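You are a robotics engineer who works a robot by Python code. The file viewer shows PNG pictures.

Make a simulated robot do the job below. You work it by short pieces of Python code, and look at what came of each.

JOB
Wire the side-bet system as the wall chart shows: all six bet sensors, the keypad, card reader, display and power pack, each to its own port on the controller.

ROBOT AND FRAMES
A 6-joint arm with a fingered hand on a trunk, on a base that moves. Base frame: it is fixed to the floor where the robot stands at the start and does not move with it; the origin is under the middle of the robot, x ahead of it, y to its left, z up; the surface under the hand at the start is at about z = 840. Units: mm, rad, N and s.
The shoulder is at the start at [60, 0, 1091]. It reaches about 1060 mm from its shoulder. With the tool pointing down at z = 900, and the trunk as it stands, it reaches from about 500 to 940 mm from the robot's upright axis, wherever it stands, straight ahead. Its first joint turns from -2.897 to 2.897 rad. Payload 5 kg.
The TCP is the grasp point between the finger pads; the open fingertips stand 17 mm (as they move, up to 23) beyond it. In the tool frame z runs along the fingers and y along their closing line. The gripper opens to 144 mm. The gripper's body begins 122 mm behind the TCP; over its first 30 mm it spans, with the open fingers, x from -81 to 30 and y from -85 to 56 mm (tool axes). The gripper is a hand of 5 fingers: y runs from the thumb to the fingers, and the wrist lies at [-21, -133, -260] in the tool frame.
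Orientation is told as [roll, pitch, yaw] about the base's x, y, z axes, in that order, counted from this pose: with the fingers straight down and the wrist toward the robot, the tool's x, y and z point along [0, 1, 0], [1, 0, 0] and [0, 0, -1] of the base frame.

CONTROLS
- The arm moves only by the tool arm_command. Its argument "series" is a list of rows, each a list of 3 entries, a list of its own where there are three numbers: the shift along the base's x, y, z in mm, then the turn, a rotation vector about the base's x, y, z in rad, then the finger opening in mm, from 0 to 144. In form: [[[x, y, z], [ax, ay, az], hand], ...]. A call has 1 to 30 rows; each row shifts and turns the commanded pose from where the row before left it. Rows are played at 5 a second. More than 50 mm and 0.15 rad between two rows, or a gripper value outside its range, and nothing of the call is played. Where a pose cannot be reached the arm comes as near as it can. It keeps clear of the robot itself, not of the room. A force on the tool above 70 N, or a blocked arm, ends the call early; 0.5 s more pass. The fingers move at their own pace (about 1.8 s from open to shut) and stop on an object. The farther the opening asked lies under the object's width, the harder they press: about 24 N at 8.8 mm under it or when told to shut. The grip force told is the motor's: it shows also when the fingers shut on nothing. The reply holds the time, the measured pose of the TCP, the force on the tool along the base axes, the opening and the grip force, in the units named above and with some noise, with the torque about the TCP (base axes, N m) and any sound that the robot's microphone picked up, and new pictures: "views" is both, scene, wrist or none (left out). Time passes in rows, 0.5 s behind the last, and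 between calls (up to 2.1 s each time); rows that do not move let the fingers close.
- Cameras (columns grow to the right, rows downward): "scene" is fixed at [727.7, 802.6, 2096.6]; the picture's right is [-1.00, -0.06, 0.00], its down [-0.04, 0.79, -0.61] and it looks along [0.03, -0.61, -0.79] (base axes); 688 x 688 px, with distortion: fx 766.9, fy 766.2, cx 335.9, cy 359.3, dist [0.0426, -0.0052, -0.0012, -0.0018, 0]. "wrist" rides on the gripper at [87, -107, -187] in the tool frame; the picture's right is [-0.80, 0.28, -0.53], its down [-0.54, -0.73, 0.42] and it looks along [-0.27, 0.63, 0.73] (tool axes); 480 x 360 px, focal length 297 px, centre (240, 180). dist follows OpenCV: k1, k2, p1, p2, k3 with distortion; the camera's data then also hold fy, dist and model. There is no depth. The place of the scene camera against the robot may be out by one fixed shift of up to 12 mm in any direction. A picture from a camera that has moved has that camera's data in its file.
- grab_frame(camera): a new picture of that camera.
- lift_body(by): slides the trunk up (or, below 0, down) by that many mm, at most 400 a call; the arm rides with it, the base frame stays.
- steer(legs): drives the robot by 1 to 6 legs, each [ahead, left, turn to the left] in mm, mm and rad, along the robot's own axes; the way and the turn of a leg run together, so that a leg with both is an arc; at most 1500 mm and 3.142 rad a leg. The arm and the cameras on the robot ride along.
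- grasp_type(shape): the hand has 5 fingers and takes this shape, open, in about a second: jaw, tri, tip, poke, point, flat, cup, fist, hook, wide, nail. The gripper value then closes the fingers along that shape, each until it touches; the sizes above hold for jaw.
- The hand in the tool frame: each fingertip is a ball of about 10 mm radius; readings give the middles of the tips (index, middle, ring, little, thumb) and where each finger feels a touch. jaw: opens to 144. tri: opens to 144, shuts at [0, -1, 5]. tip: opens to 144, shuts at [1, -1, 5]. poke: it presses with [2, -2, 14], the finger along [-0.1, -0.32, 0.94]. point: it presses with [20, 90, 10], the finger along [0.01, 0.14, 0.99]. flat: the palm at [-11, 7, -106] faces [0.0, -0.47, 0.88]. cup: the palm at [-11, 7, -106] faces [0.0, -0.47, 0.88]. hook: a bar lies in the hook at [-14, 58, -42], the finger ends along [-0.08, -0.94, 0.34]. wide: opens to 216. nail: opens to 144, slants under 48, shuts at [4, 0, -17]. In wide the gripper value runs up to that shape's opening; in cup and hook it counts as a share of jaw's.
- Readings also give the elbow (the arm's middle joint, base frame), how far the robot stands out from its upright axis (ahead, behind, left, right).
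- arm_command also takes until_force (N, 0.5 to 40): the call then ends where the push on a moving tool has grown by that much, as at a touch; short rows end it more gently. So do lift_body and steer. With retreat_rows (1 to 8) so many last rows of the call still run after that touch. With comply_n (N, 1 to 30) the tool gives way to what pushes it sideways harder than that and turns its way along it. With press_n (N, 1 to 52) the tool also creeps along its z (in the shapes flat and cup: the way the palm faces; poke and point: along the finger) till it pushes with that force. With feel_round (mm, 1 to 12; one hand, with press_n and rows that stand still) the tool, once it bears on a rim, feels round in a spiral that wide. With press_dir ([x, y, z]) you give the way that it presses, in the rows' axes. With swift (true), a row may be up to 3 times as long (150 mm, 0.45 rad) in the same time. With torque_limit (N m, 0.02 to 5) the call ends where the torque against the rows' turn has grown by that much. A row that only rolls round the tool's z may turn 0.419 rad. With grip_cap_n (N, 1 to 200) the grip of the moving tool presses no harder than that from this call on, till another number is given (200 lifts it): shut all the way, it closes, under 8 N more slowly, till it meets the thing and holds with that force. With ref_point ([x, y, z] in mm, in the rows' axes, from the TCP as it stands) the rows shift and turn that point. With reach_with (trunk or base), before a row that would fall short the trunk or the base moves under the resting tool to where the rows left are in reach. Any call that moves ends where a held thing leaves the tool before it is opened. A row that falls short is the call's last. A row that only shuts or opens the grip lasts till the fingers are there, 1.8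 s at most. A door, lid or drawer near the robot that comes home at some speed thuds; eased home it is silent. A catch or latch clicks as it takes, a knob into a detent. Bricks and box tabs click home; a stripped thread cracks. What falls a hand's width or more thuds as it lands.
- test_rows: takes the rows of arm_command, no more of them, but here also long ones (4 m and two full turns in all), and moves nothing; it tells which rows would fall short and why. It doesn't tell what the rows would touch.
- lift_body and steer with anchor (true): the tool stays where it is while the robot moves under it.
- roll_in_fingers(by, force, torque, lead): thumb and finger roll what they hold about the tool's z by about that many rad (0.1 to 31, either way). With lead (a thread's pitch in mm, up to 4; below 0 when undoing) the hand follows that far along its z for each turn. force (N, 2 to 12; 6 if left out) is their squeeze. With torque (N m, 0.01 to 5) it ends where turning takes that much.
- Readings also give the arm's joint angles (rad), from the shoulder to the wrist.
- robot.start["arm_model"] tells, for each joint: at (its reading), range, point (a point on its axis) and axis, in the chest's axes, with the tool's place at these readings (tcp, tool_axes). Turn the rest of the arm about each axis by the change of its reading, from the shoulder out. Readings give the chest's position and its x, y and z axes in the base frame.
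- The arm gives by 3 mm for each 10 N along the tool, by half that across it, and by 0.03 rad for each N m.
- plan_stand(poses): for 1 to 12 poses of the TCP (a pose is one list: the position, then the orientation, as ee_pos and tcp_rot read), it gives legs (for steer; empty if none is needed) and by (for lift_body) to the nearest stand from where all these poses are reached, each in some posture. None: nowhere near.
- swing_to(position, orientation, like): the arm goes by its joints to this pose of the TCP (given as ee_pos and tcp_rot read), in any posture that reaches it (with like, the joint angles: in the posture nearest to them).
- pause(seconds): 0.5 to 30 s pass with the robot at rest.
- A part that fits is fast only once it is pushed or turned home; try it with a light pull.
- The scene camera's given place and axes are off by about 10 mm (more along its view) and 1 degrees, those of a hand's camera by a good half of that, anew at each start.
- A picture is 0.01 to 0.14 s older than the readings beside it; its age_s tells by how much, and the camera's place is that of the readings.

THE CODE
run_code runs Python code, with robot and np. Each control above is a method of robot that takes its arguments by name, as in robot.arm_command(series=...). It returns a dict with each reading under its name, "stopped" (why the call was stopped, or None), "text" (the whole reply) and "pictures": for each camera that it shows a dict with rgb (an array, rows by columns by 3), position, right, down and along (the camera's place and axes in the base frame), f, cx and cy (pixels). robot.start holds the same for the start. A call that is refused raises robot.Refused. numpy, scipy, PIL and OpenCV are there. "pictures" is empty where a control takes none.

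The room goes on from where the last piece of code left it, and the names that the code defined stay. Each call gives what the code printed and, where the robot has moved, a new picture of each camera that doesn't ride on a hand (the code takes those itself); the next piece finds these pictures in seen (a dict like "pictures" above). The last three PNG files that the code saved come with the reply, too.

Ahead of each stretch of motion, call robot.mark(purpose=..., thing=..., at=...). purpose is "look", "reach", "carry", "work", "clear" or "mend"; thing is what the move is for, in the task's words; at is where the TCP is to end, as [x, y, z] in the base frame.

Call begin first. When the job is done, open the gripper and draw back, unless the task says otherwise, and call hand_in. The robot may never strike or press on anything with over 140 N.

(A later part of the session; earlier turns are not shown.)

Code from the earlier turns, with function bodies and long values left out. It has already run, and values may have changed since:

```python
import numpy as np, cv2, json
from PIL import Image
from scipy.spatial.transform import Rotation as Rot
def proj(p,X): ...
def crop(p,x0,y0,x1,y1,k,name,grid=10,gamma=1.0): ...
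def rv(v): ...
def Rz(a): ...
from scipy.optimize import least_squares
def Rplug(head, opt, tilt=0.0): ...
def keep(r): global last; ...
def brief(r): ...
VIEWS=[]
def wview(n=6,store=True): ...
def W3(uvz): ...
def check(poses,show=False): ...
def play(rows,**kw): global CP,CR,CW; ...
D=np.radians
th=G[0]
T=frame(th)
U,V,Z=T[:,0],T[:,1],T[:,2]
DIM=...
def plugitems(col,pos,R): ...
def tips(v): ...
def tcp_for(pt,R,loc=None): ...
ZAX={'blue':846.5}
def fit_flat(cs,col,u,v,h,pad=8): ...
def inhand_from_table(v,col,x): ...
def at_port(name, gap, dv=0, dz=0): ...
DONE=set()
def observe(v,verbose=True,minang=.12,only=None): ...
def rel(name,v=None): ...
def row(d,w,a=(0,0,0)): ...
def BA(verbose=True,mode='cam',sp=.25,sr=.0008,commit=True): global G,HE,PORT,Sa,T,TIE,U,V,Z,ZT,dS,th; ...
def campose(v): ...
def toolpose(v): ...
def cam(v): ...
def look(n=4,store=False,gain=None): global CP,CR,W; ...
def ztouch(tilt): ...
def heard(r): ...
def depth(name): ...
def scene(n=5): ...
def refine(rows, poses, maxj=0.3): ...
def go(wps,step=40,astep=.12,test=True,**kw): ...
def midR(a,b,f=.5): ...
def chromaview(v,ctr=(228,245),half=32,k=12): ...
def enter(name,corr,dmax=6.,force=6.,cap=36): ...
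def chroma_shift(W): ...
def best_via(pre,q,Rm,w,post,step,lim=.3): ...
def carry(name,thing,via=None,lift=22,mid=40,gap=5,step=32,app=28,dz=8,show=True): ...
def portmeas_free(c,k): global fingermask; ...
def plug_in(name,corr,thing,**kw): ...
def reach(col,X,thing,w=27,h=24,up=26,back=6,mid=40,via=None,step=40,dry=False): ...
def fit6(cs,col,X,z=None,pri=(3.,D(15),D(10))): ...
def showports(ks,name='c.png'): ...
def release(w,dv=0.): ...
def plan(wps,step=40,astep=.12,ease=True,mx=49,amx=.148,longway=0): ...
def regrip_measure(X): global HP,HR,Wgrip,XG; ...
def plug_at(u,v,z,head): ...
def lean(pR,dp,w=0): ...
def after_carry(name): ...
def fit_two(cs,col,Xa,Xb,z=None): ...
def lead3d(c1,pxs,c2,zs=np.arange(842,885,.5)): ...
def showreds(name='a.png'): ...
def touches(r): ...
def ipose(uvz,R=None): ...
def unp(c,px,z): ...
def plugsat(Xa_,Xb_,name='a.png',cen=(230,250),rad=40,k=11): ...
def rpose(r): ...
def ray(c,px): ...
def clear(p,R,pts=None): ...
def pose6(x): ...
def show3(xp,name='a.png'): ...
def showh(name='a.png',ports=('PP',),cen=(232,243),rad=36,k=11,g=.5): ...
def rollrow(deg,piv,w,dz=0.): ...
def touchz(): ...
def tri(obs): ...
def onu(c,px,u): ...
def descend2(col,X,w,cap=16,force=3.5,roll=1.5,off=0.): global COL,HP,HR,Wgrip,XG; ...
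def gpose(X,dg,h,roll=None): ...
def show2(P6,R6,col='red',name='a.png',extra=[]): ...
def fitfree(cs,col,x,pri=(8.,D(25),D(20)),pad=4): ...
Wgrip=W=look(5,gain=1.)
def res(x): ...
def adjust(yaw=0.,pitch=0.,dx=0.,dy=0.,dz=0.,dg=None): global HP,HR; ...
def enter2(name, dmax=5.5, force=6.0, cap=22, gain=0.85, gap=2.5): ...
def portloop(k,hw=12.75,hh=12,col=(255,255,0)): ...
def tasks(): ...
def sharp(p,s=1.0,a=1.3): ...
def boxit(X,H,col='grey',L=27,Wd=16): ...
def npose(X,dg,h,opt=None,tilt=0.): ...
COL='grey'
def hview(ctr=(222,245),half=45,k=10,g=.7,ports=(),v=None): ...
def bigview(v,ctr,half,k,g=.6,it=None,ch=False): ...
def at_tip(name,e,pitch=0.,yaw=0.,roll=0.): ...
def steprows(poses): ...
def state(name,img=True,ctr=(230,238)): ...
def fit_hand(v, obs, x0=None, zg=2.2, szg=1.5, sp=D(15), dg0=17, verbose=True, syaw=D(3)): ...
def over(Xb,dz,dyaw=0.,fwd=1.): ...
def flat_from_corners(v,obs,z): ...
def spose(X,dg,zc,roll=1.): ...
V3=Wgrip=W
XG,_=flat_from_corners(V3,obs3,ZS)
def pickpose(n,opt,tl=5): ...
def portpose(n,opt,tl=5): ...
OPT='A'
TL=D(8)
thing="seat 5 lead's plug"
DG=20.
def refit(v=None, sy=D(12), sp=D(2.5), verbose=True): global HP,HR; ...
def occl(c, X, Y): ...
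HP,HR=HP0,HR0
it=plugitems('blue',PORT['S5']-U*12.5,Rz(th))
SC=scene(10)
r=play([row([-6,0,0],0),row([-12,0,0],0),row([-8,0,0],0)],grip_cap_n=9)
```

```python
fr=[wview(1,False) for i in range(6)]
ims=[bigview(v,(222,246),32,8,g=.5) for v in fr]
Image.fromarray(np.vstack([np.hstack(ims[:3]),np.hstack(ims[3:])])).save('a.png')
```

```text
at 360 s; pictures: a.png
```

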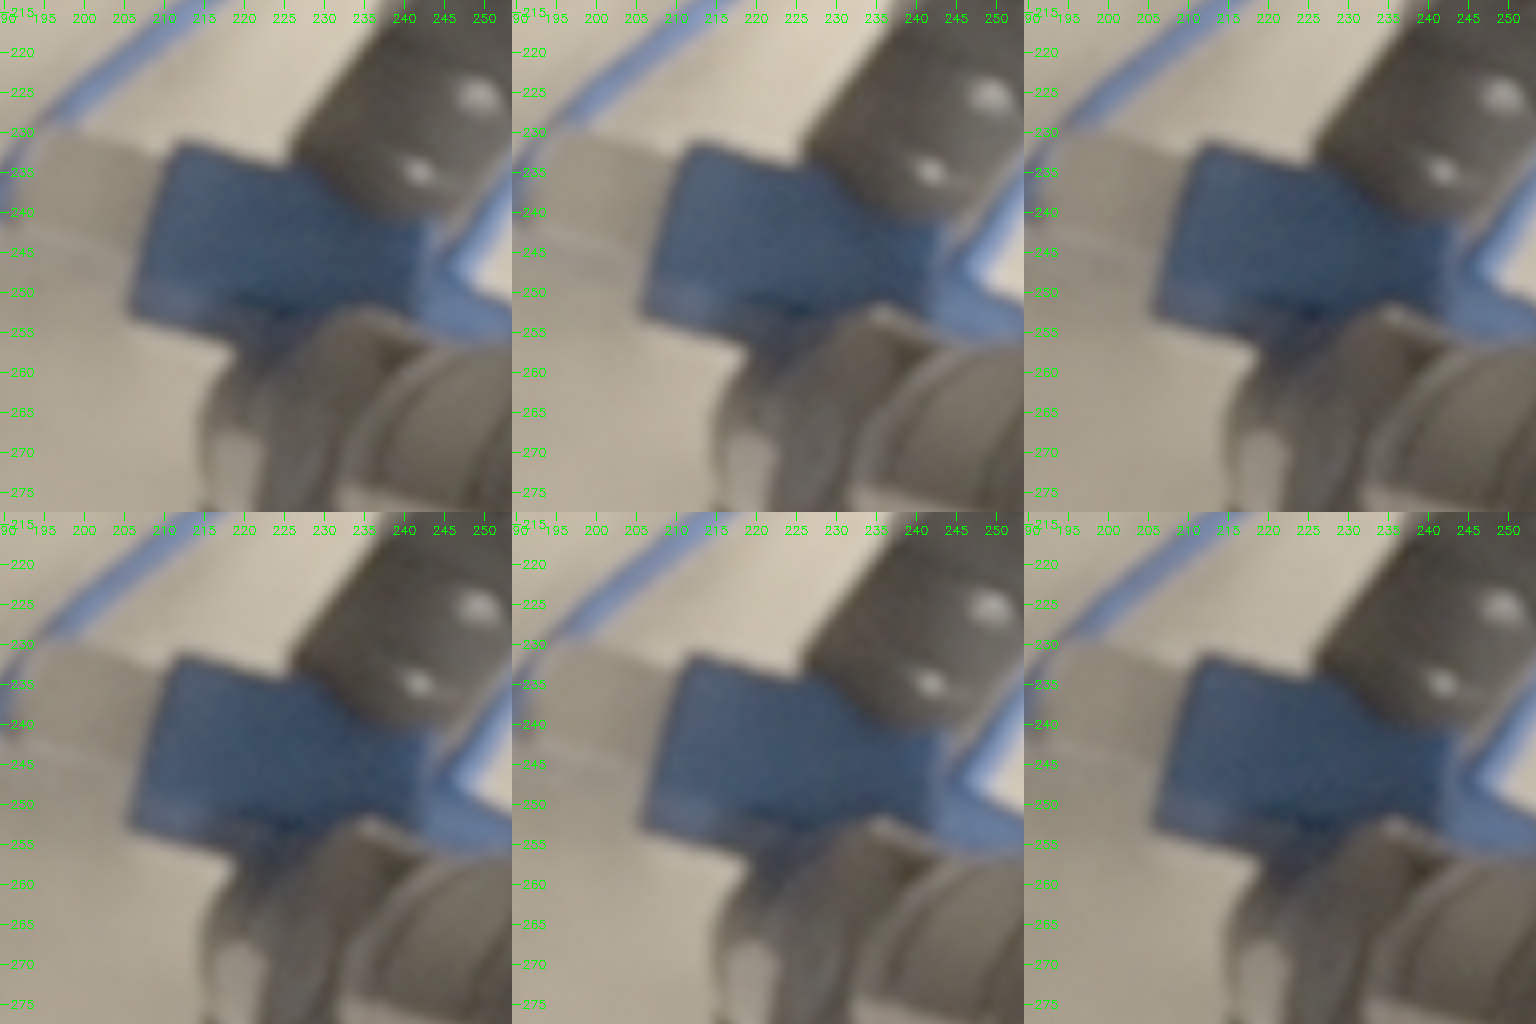

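```python
for i in range(1,7): print(i,((PORT['b%d'%i]-PORT['S%d'%i])@T).round(1),(PORT['S%d'%i]@T).round(1))
for v in VIEWS[-22:]:
    p,R=toolpose(v); print(v['read']['time'],(p@T).round(0),end=' '); 
    D0=set(DONE); observe(v)
```

```text
1 [35.2  0.  37.3] [799.6 533.7 873.8]
2 [35.2  0.  37.3] [799.6 453.9 873.8]
3 [35.2  0.  37.3] [799.6 374.1 873.8]
4 [35.2  0.  37.3] [799.6 -85.9 873.8]
5 [35.2  0.  37.3] [ 799.6 -165.7  873.8]
6 [35.2 -0.  37.3] [ 799.6 -245.5  873.8]
260.1 [632. -39. 872.] E [-0.2 -0.4  2. ] 0.04 | F [-0.1 -0.3  1.9] 0.04 | U2 [ 0.  -0.3  1.1] 0.07 | TV [ 0.2 -0.2  2. ] 0.05 | DP [2.3 0.7 1.9] 0.05
264.0 [632. -25. 886.] C [-0.1  0.5  2.5] 0.07 | E [-0.1  0.3  1.9] 0.04 | F [-0.1  0.3  2. ] 0.04 | U2 [0.  0.2 1.2] 0.07 | TV [0.1 0.2 2. ] 0.05
268.3 [630. -25. 860.] E [-0.   0.6  2. ] 0.04 | F [-0.   0.6  2. ] 0.04 | U2 [0.  0.6 1.2] 0.08 | TV [0.1 0.6 2.1] 0.05
270.4 [631. -20. 878.] C [0.4 0.1 2.5] 0.07 | E [0.4 0.1 1.9] 0.04 | F [0.4 0.1 1.9] 0.04 | U2 [0.4 0.1 1.1] 0.07 | TV [0.5 0.1 2. ] 0.05
275.1 [768. 263. 880.] KP [0.5 0.3 1.4] 0.10
276.3 [761. 259. 882.] KP [2.5 1.2 2.5] 0.18 X
300.7 [743. 249. 908.] KP [ 1.9 -0.4  1.1] 0.10
304.7 [632. -34. 887.] E [0.7 0.1 2. ] 0.05 | F [0.7 0.1 2. ] 0.05 | U2 [0.8 0.1 1.1] 0.08 | TV [0.9 0.1 1.9] 0.05 | S4 [0.6 0.4 2.5] 0.04 | b4 [ 1.3 -0.  26.2] 0.05 | b5 [ 1.4 -0.  26.4] 0.05 | DP [2.7 0.4 1.8] 0.05
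306.9 [537. -16. 888.] F [-0.1  0.3  2. ] 0.04 | U2 [0.  0.3 1.2] 0.07 | TV [0.1 0.3 2. ] 0.04 | S4 [-0.1  0.6  2.5] 0.04 | b4 [ 0.7  0.3 26.2] 0.06 | b5 [ 0.7  0.3 26.4] 0.06 | b6 [ 0.7  0.2 26.2] 0.06 | DP [1.6 1.  1.8] 0.05
309.0 [538. -15. 866.] U2 [ 0.1 -0.3  1.1] 0.07 | TV [ 0.2 -0.2  2. ] 0.05 | S4 [0.1 0.  2.5] 0.05 | b4 [ 1.  -0.4 26.5] 0.07 | b5 [ 1.  -0.3 26.7] 0.06 | b6 [ 1.  -0.4 26.9] 0.06
310.6 [538. -20. 864.] U2 [-0.3 -0.2  1.1] 0.07 | TV [-0.2 -0.1  2. ] 0.04 | S4 [-0.4  0.   2.5] 0.05 | b4 [ 0.2 -0.3 26.3] 0.07 | b5 [ 0.5 -0.3 26.6] 0.06 | b6 [ 0.3 -0.5 26.7] 0.07 | DP [1.3 0.5 2.1] 0.06
311.8 [538. -20. 863.] U2 [-0.4  0.1  1.2] 0.07 | TV [-0.4  0.2  2. ] 0.04 | S4 [-0.6  0.3  2.5] 0.05 | b4 [ 0.1 -0.  26.4] 0.07 | b5 [ 0.4  0.1 26.6] 0.07 | b6 [ 0.2 -0.2 26.5] 0.08 | DP [1.1 0.8 2. ] 0.06
312.9 [537. -26. 867.] E [0.4 0.  2. ] 0.04 | F [0.4 0.1 1.9] 0.04 | U2 [0.5 0.1 1.1] 0.06 | TV [0.5 0.2 1.9] 0.04 | b4 [ 1.3  0.2 26.5] 0.07 | DP [2.2 1.  1.8] 0.05
315.0 [537. -23. 866.] E [-0.2 -0.5  2. ] 0.04 | F [-0.2 -0.4  1.9] 0.04 | U2 [-0.1 -0.3  1.1] 0.06 | TV [-0.  -0.3  1.9] 0.04 | DP [1.6 0.7 1.9] 0.05
321.0 [764. 260. 896.] KP [1.1 0.1 2.5] 0.08
328.8 [760. 256. 923.] b4 [ 1.3  0.1 25.6] 0.04 | KP [1.2 0.2 2.5] 0.10
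333.4 [537. -26. 884.] E [-0.4 -0.   2. ] 0.04 | F [-0.4 -0.   1.9] 0.03 | U2 [-0.3 -0.   1.1] 0.06 | TV [-0.3  0.   1.9] 0.04 | DP [1.3 0.8 1.8] 0.05
338.6 [541. -27. 875.] E [-0.2 -0.6  2.1] 0.04 | F [-0.2 -0.6  2. ] 0.04 | U2 [-0.2 -0.6  1.1] 0.06 | TV [-0.1 -0.6  1.8] 0.04
343.6 [ 757. -166.  885.] b5 [ 1.8  0.1 25.3] 0.08 | b6 [ 1.9 -0.6 25.2] 0.05 | DP [ 4.1 -2.4  2.5] 0.07 X
345.1 [ 764. -166.  887.] b5 [ 1.3  0.  25.4] 0.09 | b6 [ 1.5 -0.6 25.1] 0.05 | DP [ 3.1 -2.   2.5] 0.06
352.0 [ 763. -165.  886.] b5 [ 1.6  0.9 25.3] 0.09 | b6 [ 1.7  0.3 25. ] 0.05 | DP [ 3.9 -0.5  2.5] 0.06
355.9 [ 737. -166.  887.] b5 [ 1.4 -0.3 25.4] 0.04 | b6 [ 1.5 -0.5 25.3] 0.04 | DP [ 3.7 -2.6  2.5] 0.09
at 360 s; pictures: none, as the robot has not moved
```

```python
R=Rplug(D(0),OPT,TL)@rv([-D(1.5),0,0]); pg=tcp_for(W3([712,-92,ztouch(TL)+13]),R)
robot.mark(purpose="mend",thing="seat 5 lead's plug: lay it flat for a fresh grip",at=(pg-Z*13).round().tolist())
rows,poses=plan([((CP+pg)/2+Z*7,midR(CR,R),0),(pg,R,0)],step=22,astep=.1); print(check(poses)[:2])
r=play(rows); brief(r); print(r.get('touch'))
look(1,gain=.8); d=(tcp_for(W3([712,-92,ztouch(TL)+9]),R)-CP)@T
r=play([row(d,0)]+[row([0,0,-3],0)]*4,until_force=3.5); brief(r)
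look(1,gain=1.); print((tips(W)@T).round(1).tolist(),touchz())
Image.fromarray(bigview(W,(222,246),40,10,g=.6)).save('a.png')
```

```text
(np.float64(8.867669944053053e-06), np.float64(0.07270945465435386))
t 361.0 uvz [708.6 -91.8 870.3] rot [0.142, -0.031, -1.932] F(uvz) [ 0.8  0.4 -0.3] w 6.4 g 9.2 stop None
[[1.7, 8.0, 5.7], None, None, None, [1.2, -8.2, 4.7]]
t 362.4 uvz [711.6 -91.  857.8] rot [0.141, -0.029, -1.933] F(uvz) [-0.1  0.6  3.2] w 6.4 g 9.4 stop None
[[714.0, -104.4, 852.5], [711.4, -74.9, 853.4]] [array([713.4, -99.2, 852.8]), array([710.4, -80.8, 849.3])]
at 363 s; pictures: scene, a.png
```

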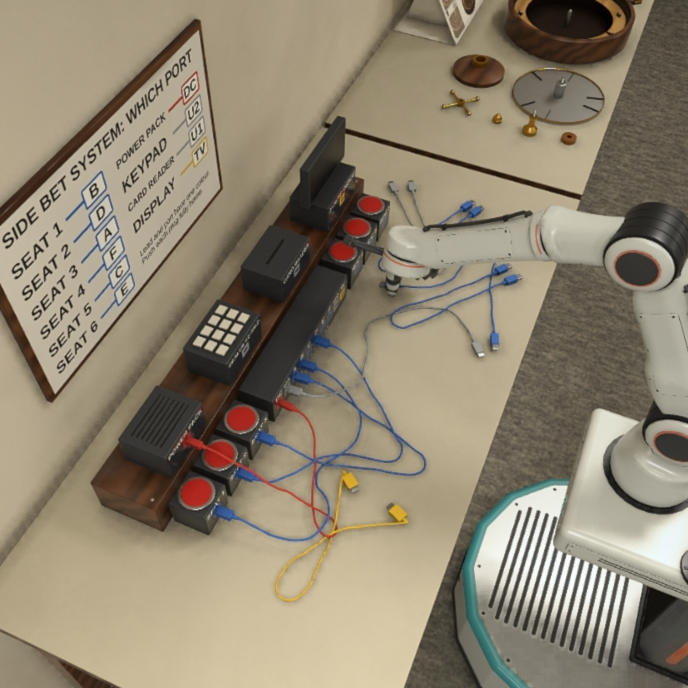

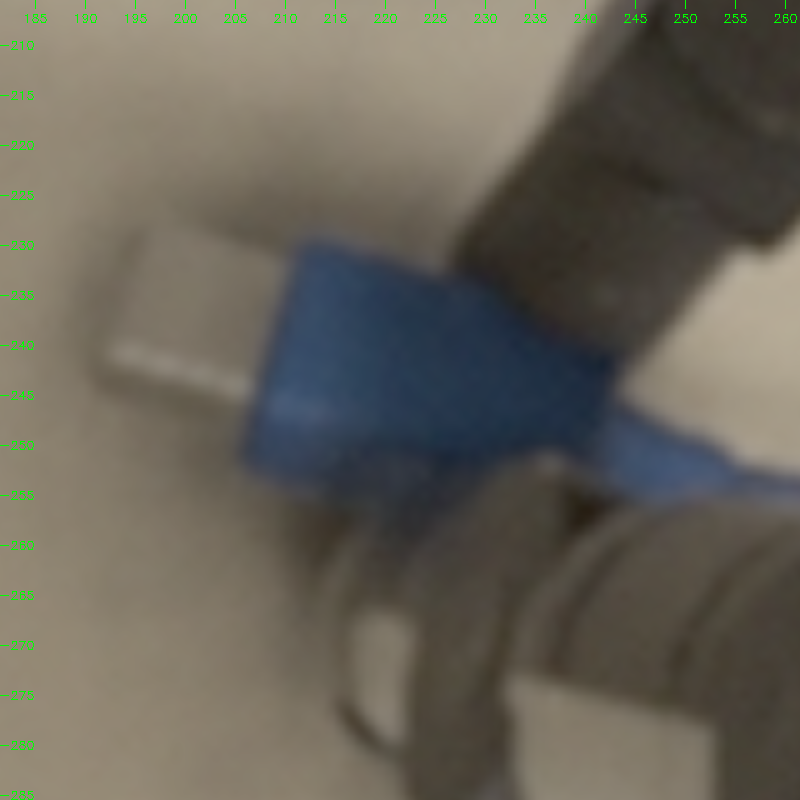

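```python
r=play([row([0,0,.6],27)]); brief(r)
look(2,gain=1.); look(6,store=True); print((tips(W)@T).round(1).tolist(),touchz())
X2=fit_flat([cam(W)],'blue',733,-92,D(3)); print(X2[:2].round(1),np.degrees(X2[2]).round(1))
it=plugitems('blue',W3([X2[0],X2[1],ZAX['blue']]),Rz(th+X2[2]))
Image.fromarray(np.hstack([bigview(W,(222,246),42,10,g=.6),bigview(W,(222,246),42,10,g=.6,it=it)])).save('a.png')
```

```text
t 366.3 uvz [712.2 -92.5 858.7] rot [0.141, -0.029, -1.933] F(uvz) [-0.9 -1.4  4.6] w 32.2 g 0.2 stop None
[[713.1, -118.3, 853.4], [712.4, -63.8, 853.6]] [array([706.9, -61.9, 839.9])]
[733.9 -87.5] 17.2
at 366 s; pictures: scene, a.png
```

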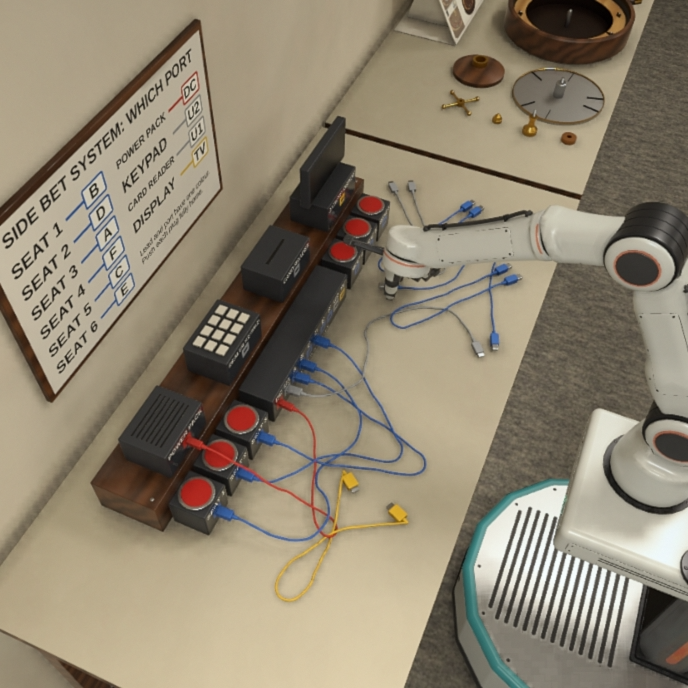

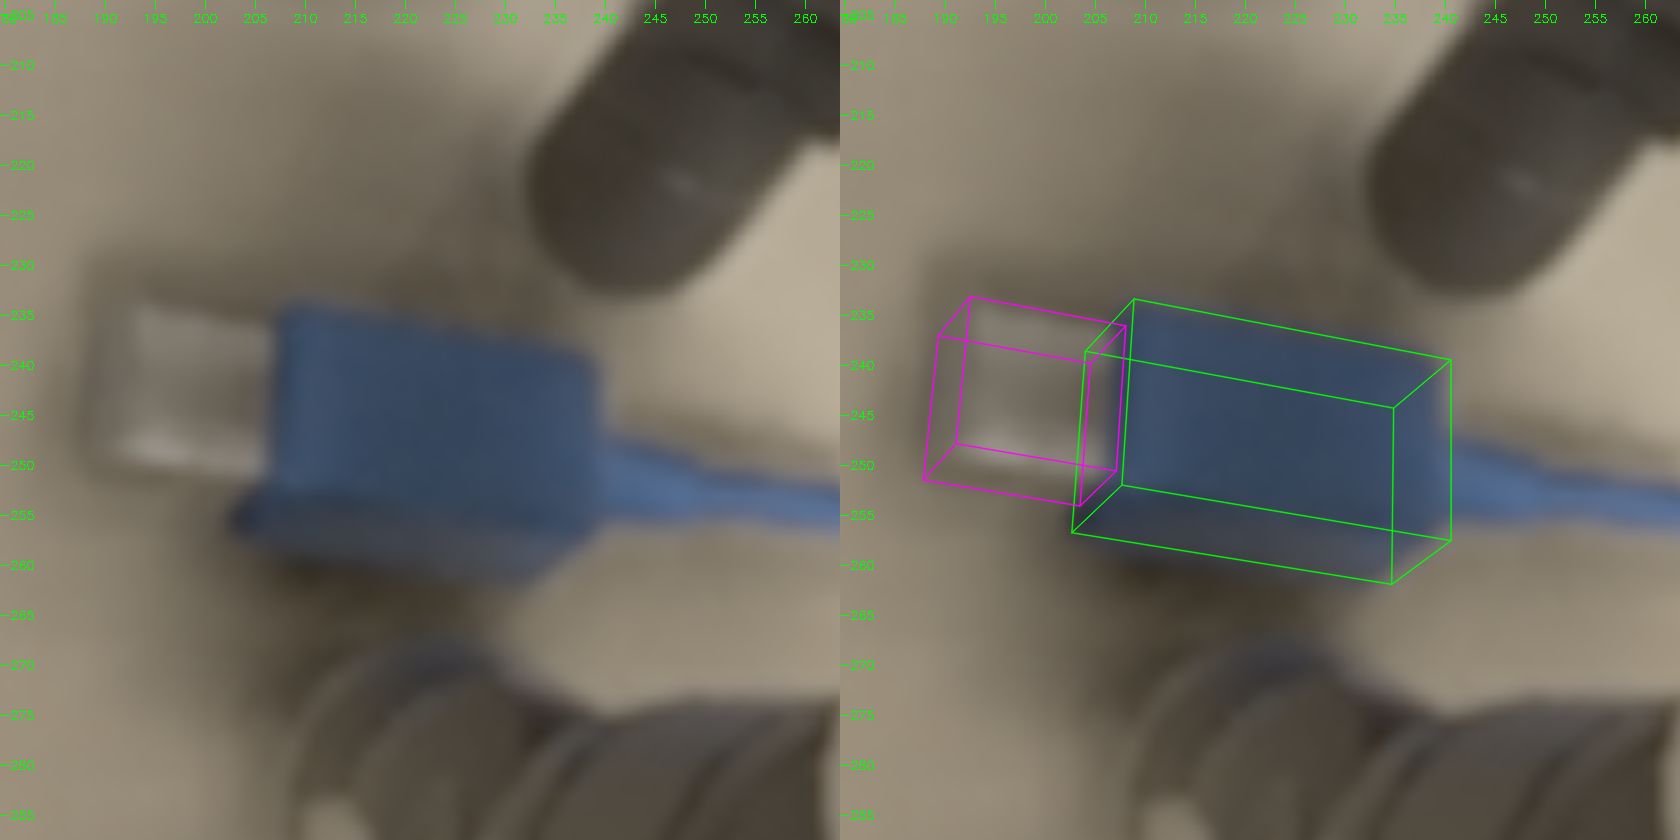

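```python
def grip3(col,X,dg,zc=853.7,w=25,cap=13,roll=1.,pre=None,step=6,astep=.1):
    global COL,DG,Wgrip,XG,HP,HR
    COL=col; DG=dg
    pg,Rg=spose(X,dg,zc+2.2,roll)
    rows,_=plan((pre or [])+[(pg,Rg,w)],step,astep,ease=False); r=play(rows)
    if r['stopped']: brief(r); return r
    look(2,gain=1.); X=fit_flat([cam(W)],col,*X)
    pg,Rg=spose(X,dg,zc,roll); d=(pg-CP)@T; a=Rot.from_matrix(Rg@CR.T).as_rotvec()@T
    r=play([row(d,w-4,a),row([0,0,0],0)],grip_cap_n=cap); brief(r)
    if r['grip_force']<.5*cap: r=play([row([0,0,0],0)],grip_cap_n=cap); brief(r)
    look(2,gain=1.); Wgrip=look(5,store=True); XG=fit_flat([cam(W)],col,*X); HP,HR=inhand_from_table(W,col,XG)
    print('before',X[:2].round(1),np.degrees(X[2]).round(1),'after',XG[:2].round(1),np.degrees(XG[2]).round(1),'HP',HP.round(1),'yaw in hand',np.degrees(HR[1,0]).round(1))
    print((tips(W)@T).round(1).tolist(),touchz(),W['read']['fingertips'][0::4]); refit(W)
    Image.fromarray(hview(ctr=(222,242) if OPT=='A' else (240,255),half=42,k=10,g=.6)).save('b.png'); return r
TL=D(6)
robot.mark(purpose="reach",thing=thing,at=spose(X2,19,853.7)[0].round().tolist())
r=grip3('blue',X2,19.,pre=[(CP+Z*2.5,CR,28)],w=27)
```

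```text
t 369.5 uvz [716.6 -92.  857.8] rot [0.11, -0.021, -1.538] F(uvz) [0.1 0.  1. ] w 9.1 g 13.0 stop None
before [733.4 -83.9] 22.5 after [734.6 -83.4] 10.8 HP [19.1 -1.2 13. ] yaw in hand 11.3
[[723.7, -104.6, 852.0], [709.8, -75.6, 853.5]] [array([720.1, -97.3, 851.1]), array([713.5, -83.7, 852.1])] [[1.7, 14.4, 5.8], [0.0, -17.6, 3.5]]
refit yaw,pitch [ 0.4 -0.7] d [-0.   0.1  0.2]
at 369 s; pictures: scene, b.png
```

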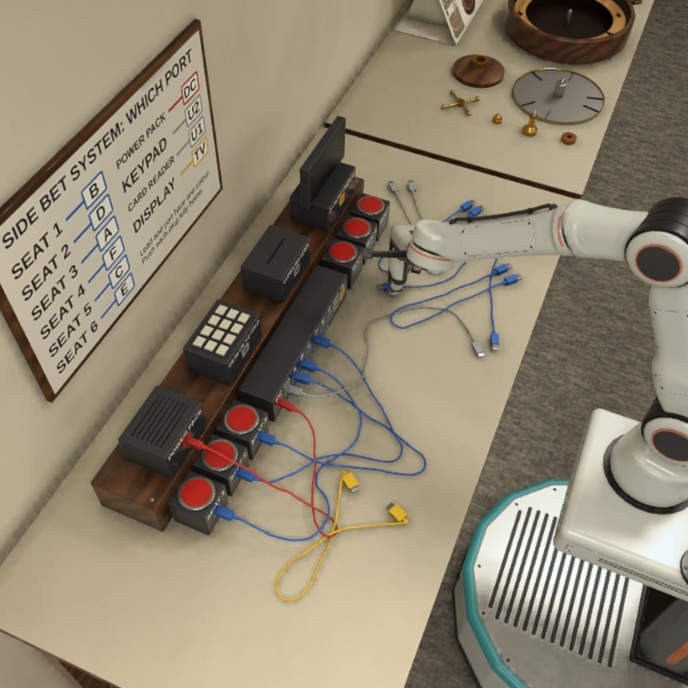

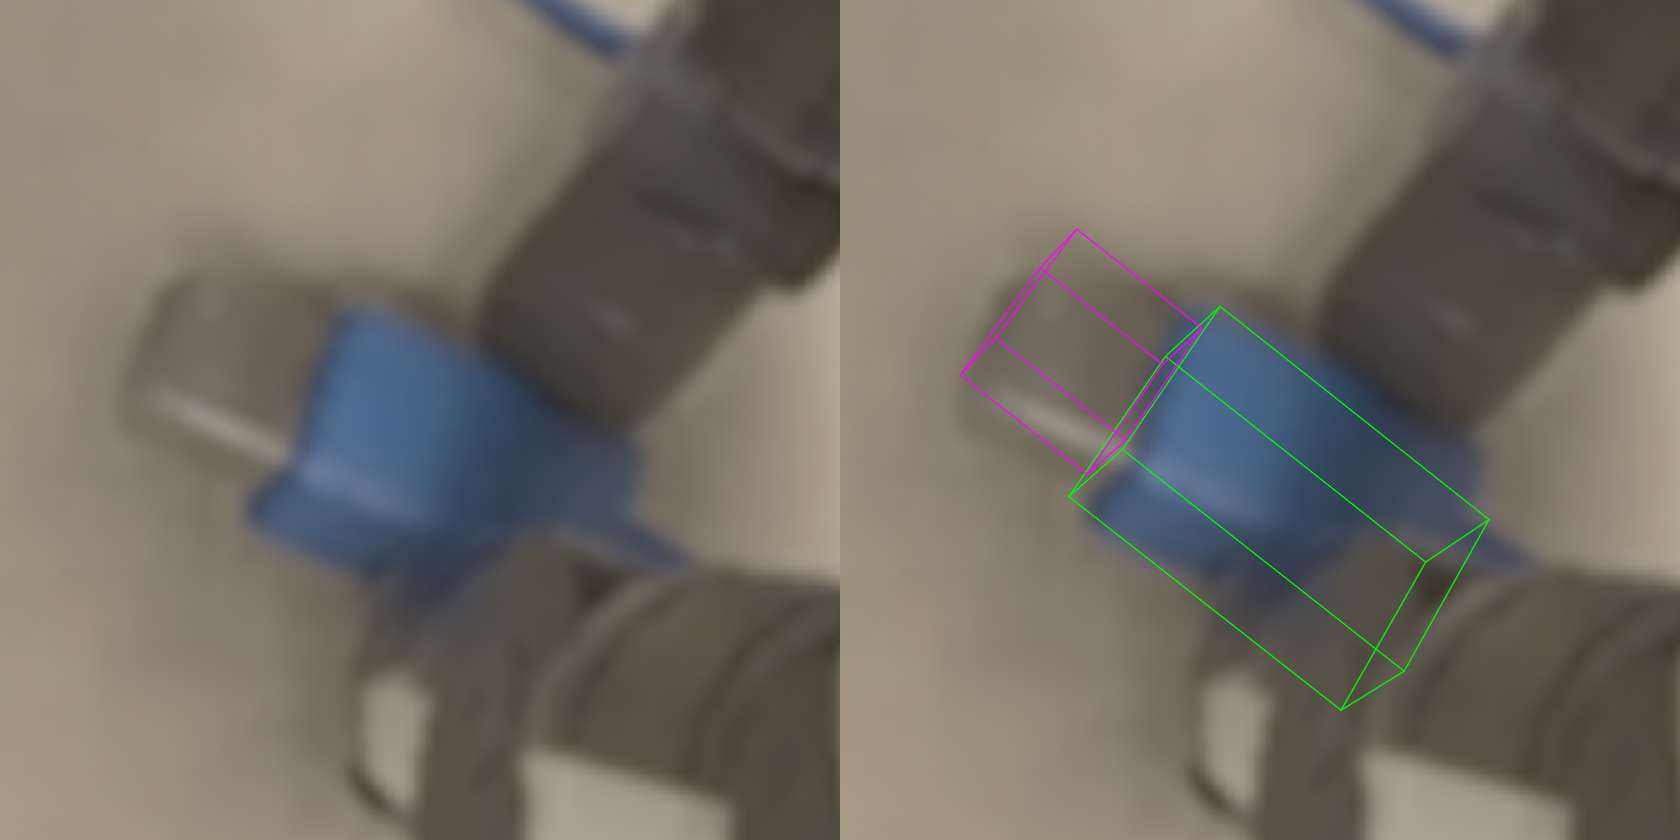

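```python
BC={'FF':[0,-7.3,5.4],'NF':[0,7.3,5.4],'FR':[-27.1,-7.3,5.4],'NR':[-27.1,7.3,5.4],'NFb':[0,7.3,-5.4],'NRb':[-27.1,7.3,-5.4],'tF':[12.2,-5.6,3.9],'tN':[12.2,5.6,3.9]}
def flat_from_corners(v,obs,z,x0=None):
    c=cam(v); p,R=toolpose(v)
    def res(x): return (proj(c,np.array([o[0] for o in obs])@Rz(th+x[2]).T+W3([x[0],x[1],z]))-np.array([o[1] for o in obs])).ravel()
    d=R[:,0]*(1 if OPT=='A' else -1); q=(p+20*d)@T
    s=least_squares(res,x0 if x0 is not None else [q[0],q[1],np.arctan2(d@V,d@U)]); return s.x,s.fun
Image.fromarray(np.hstack([bigview(W,(220,242),30,15,g=.55),bigview(W,(220,242),30,15,ch=True)])).save('a.png')
obs=[(BC['FF'],(214.7,229.2)),(BC['NF'],(209.2,246.7)),(BC['NFb'],(204.,250.5)),(BC['FR'],(243.8,244.)),(BC['tN'],(194.5,239.2))]
XG,f=flat_from_corners(W,obs,846.5); print(XG[:2].round(1),np.degrees(XG[2]).round(1),f.round(1))
HP,HR=inhand_from_table(W,'blue',XG); print(HP)
P_,Q_=fit_hand(W,obs,x0=[20,0,13,0,D(6),0],dg0=19,zg=6.,szg=2,syaw=D(4))
Image.fromarray(hview(ctr=(222,242),half=36,k=12,g=.6)).save('b.png')
```

```text
[734.6 -82.4] 26.1 [-0.3  0.6 -0.1 -0.2 -0.2  0.5  0.6 -0.3 -0.  -0.6]
[19.501 -2.153 12.999]
HP [19.7 -2.2 12.7] yaw,pitch,roll [4.6 4.1 0.2] +- [0.9 1.8 2.1] grip at [-19.4  -0.1   6.7] res [-0.3  1.1  0.1 -0.  -0.8  0.4  0.5 -0.7  0.4 -1.  -0.1  0.3 -0.  -0.3 -1.   0.3]
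at 369 s; pictures: a.png, b.png
```

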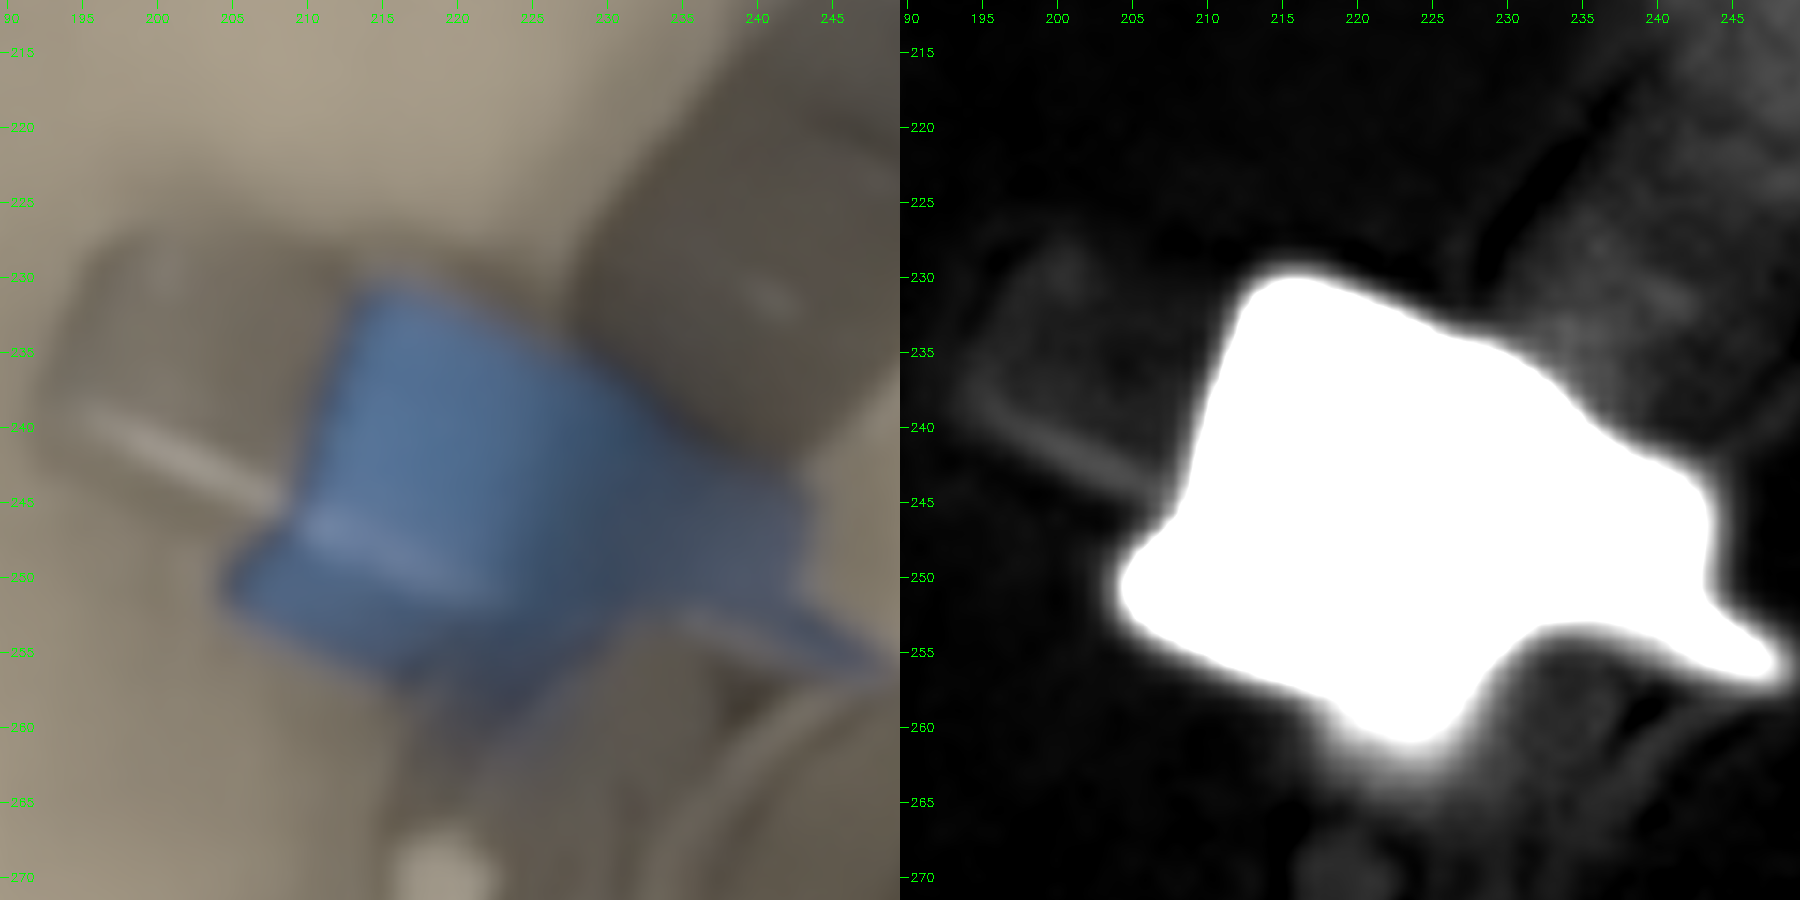

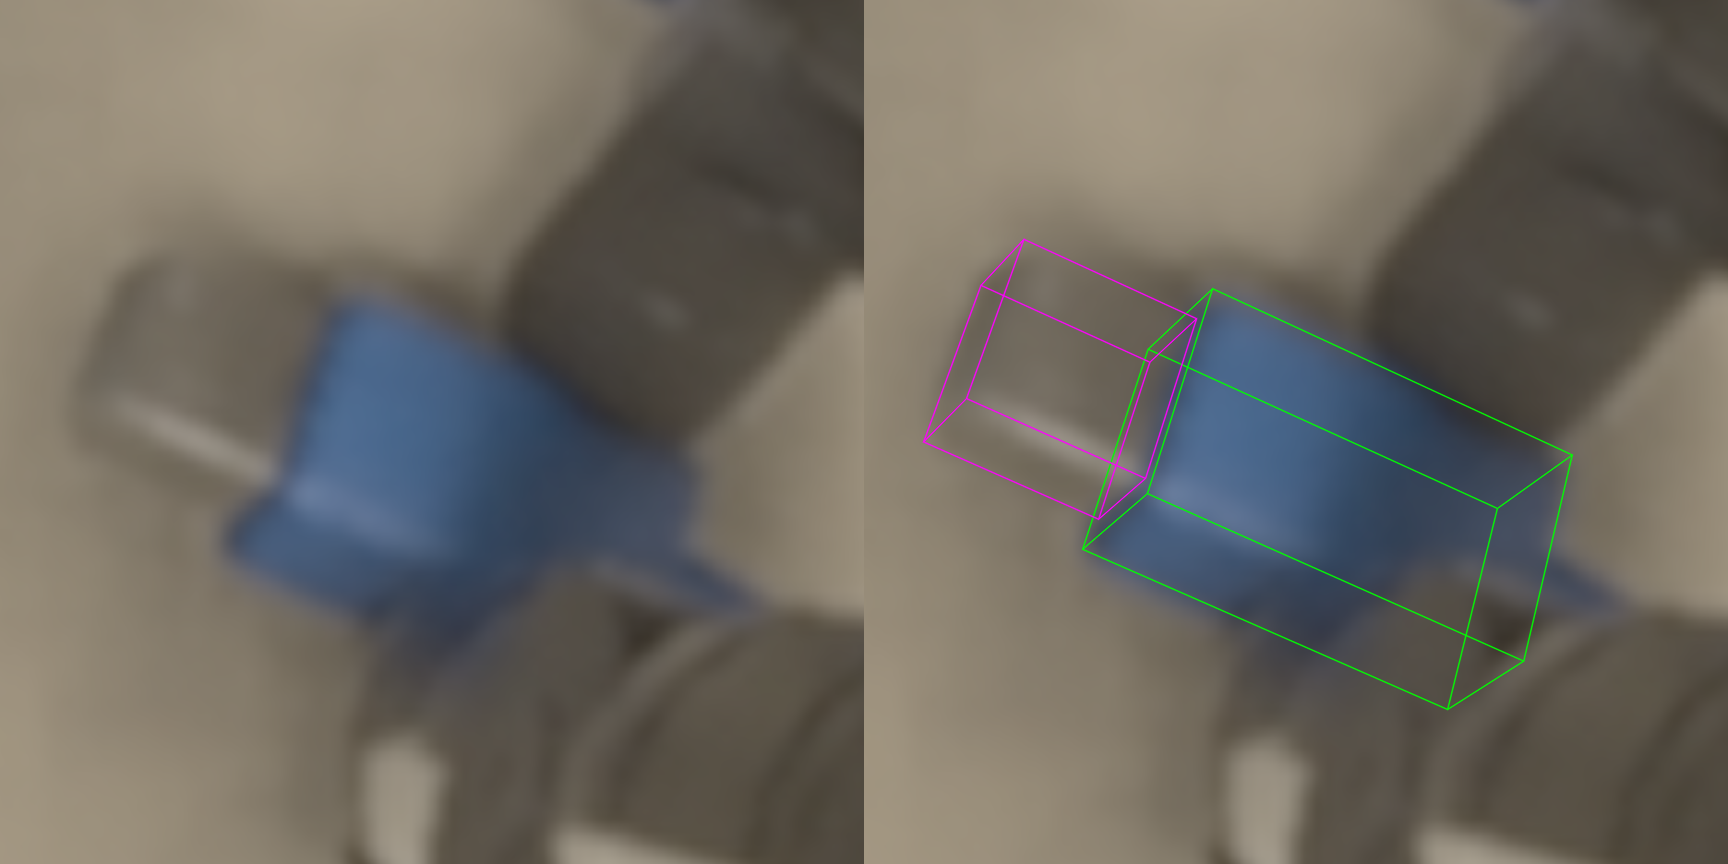

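```python
robot.mark(purpose="carry",thing=thing,at=at_port('S5',-12)[0].round().tolist())
pe,Re=at_port('S5',6); pm,Rm=at_port('S5',22,dv=10,dz=3)
r=go([(CP+Z*14-V*4,CR,0),(pm,Rm,0),(pe,Re,0)],24); print(r.get('touch'),r['fingertips'][0::4])
look(2,gain=1.); look(6,store=True); rel('S5',W); observe(W)
Image.fromarray(hview(ctr=(222,242),half=36,k=12,g=.55)).save('b.png')
```

```text
t 371.6 uvz [ 760.8 -166.8  884.7] rot [0.112, -0.018, -1.993] F(uvz) [ 0.5 -0.2  0.6] w 9.9 g 13.1 stop None
[[1.0, 7.5, 5.8], None, None, None, [1.3, -9.1, 3.9]] [[1.9, 13.8, 6.6], [0.0, -16.6, 4.2]]
tip-port uvz [-5.43 -0.53  0.2 ] roll,pitch,yaw [ 0.16 -0.05  0.08]
b5 [ 1.5  0.2 25.4] 0.09 | b6 [ 1.7 -0.2 25.2] 0.05 | DP [ 4.3 -1.8  2.5] 0.08 X
at 372 s; pictures: scene, b.png
```

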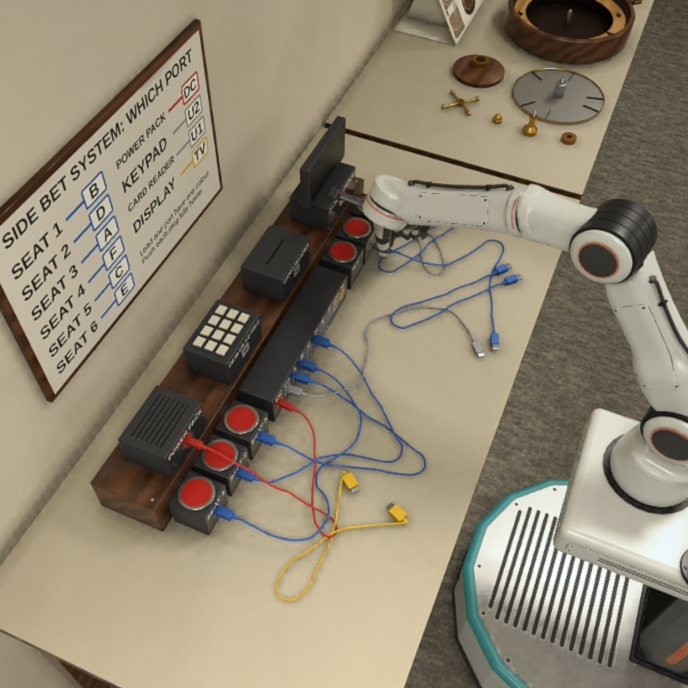

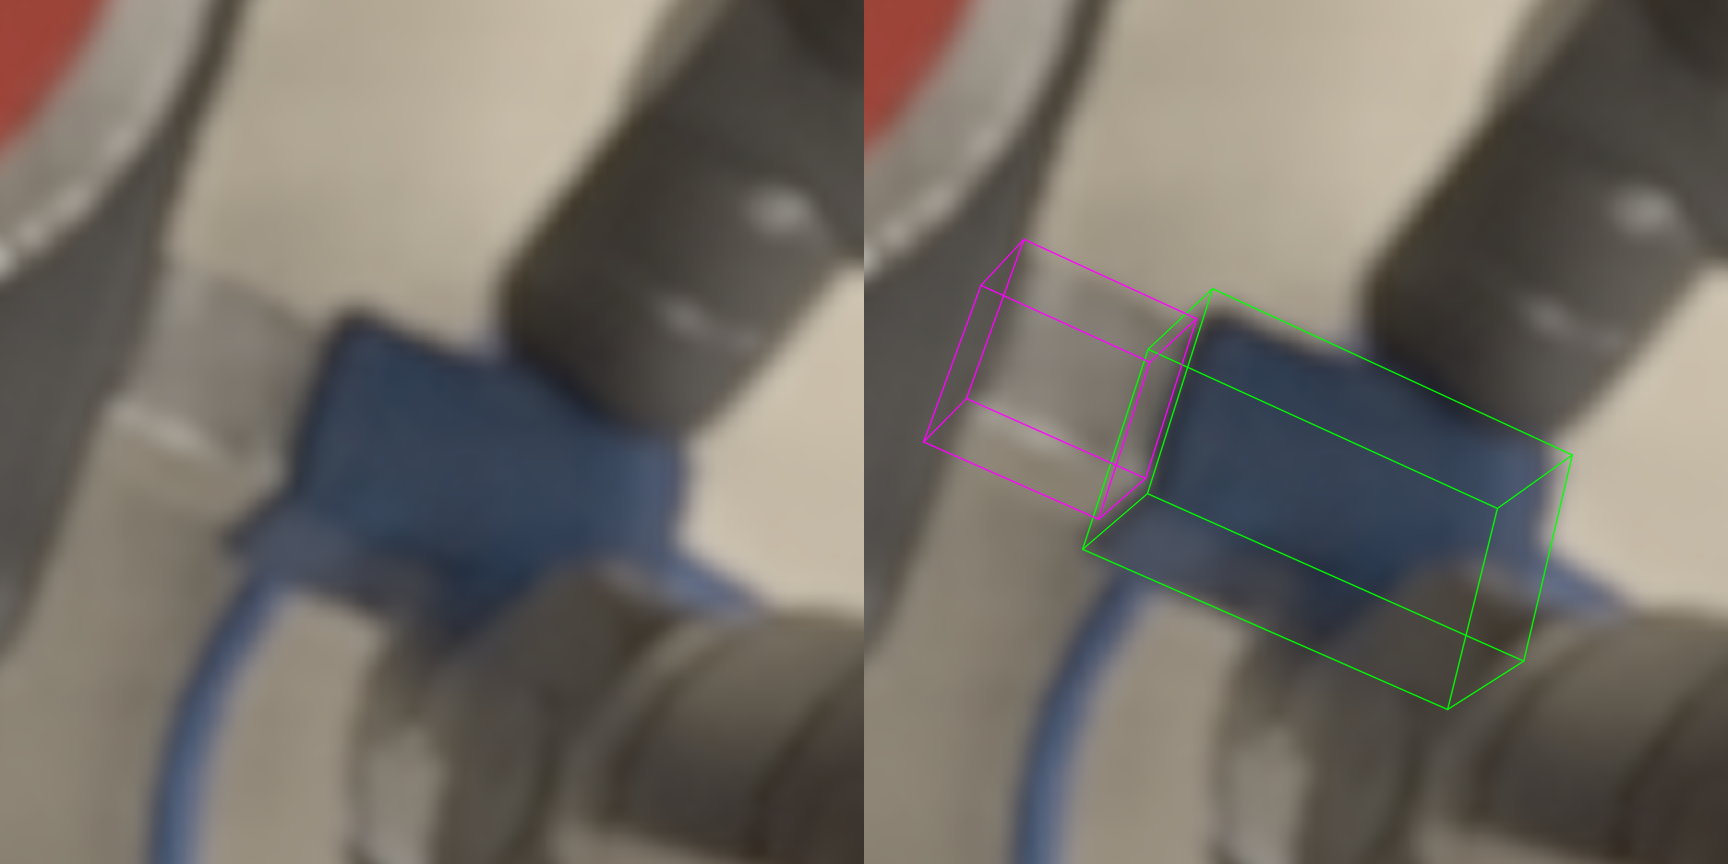

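```python
e=depth('S5')
robot.mark(purpose="work",thing=thing,at=at_port('S5',-12.5)[0].round().tolist())
r,e=enter('S5',(-.8*(e[1]+.2),.85*(.5-e[2])),dmax=5.5,force=6.,cap=15)
state('S5',ctr=(222,242))
```

```text
t 372.8 uvz [ 771.6 -165.9  884.9] rot [0.112, -0.02, -1.993] F(uvz) [-2.8 -0.5  0.6] w 10.5 g 15.2 stop None
depth [5.5 0.  0.5] []
tip-port uvz [5.52 0.04 0.53] roll,pitch,yaw [ 0.06 -0.1   0.1 ]
[] [[772.4, -179.9, 879.4], [773.3, -149.8, 880.6]] [[1.0, 7.4, 5.4], [-0.3, -8.3, 4.0]] [0.9, 13.5, 6.1] [0.0, -16.6, 4.2]
at 373 s; pictures: scene, b.png
```

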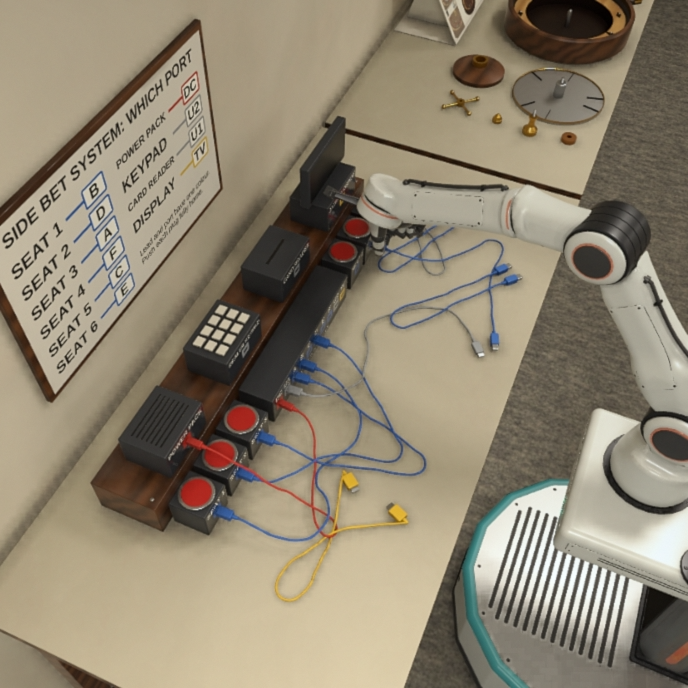

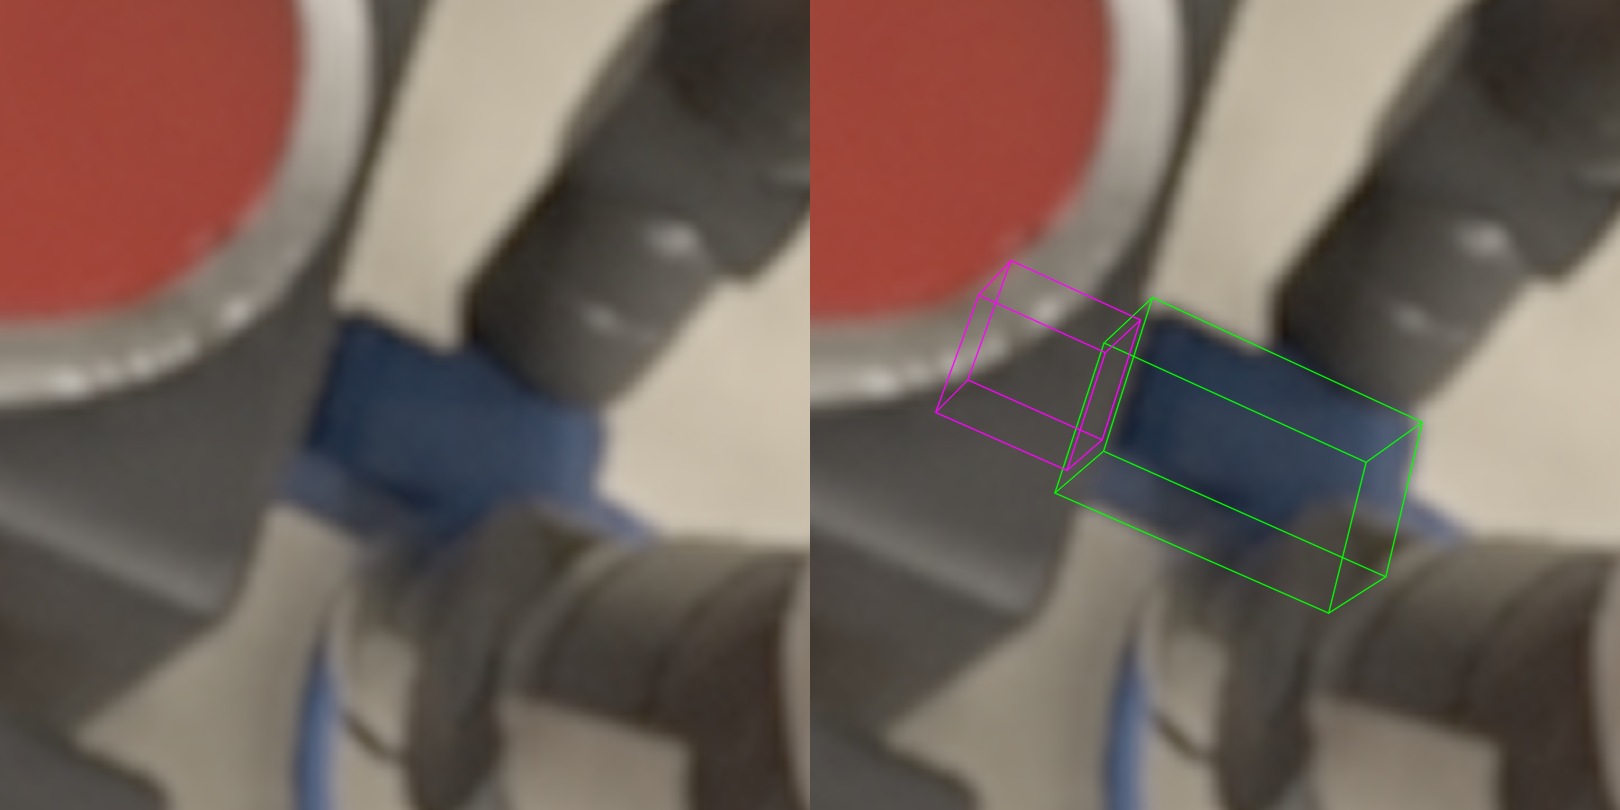

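```python
def home2(name,over=6.5,force=20.,cap=21,dz=0.):
    e=depth(name); n=DIM[COL]['tl']-1+over-e[0]; k=max(1,int(np.ceil(n/2.5)))
    r=play([row([n/k,0,dz/k],0)]*k,until_force=force,grip_cap_n=cap); brief(r); look(3,gain=1.); e=depth(name); print('depth',e.round(1),heard(r),r['fingertips'][0::4])
    if any('snap' in h for h in heard(r)): DONE.add(name)
    return r,e
r,e=home2('S5')
Image.fromarray(hview(ctr=(222,242),half=45,k=9,g=.55)).save('b.png')
```

```text
t 374.3 uvz [ 779.3 -166.7  885.4] rot [0.108, -0.023, -1.997] F(uvz) [-14.4  -0.5   2.1] w 9.8 g 21.3 stop None
depth [13.3 -0.5  0.8] ['heard: snap'] [[1.2, 14.9, 5.8], [-2.2, -16.0, 3.6]]
at 374 s; pictures: scene, b.png
```

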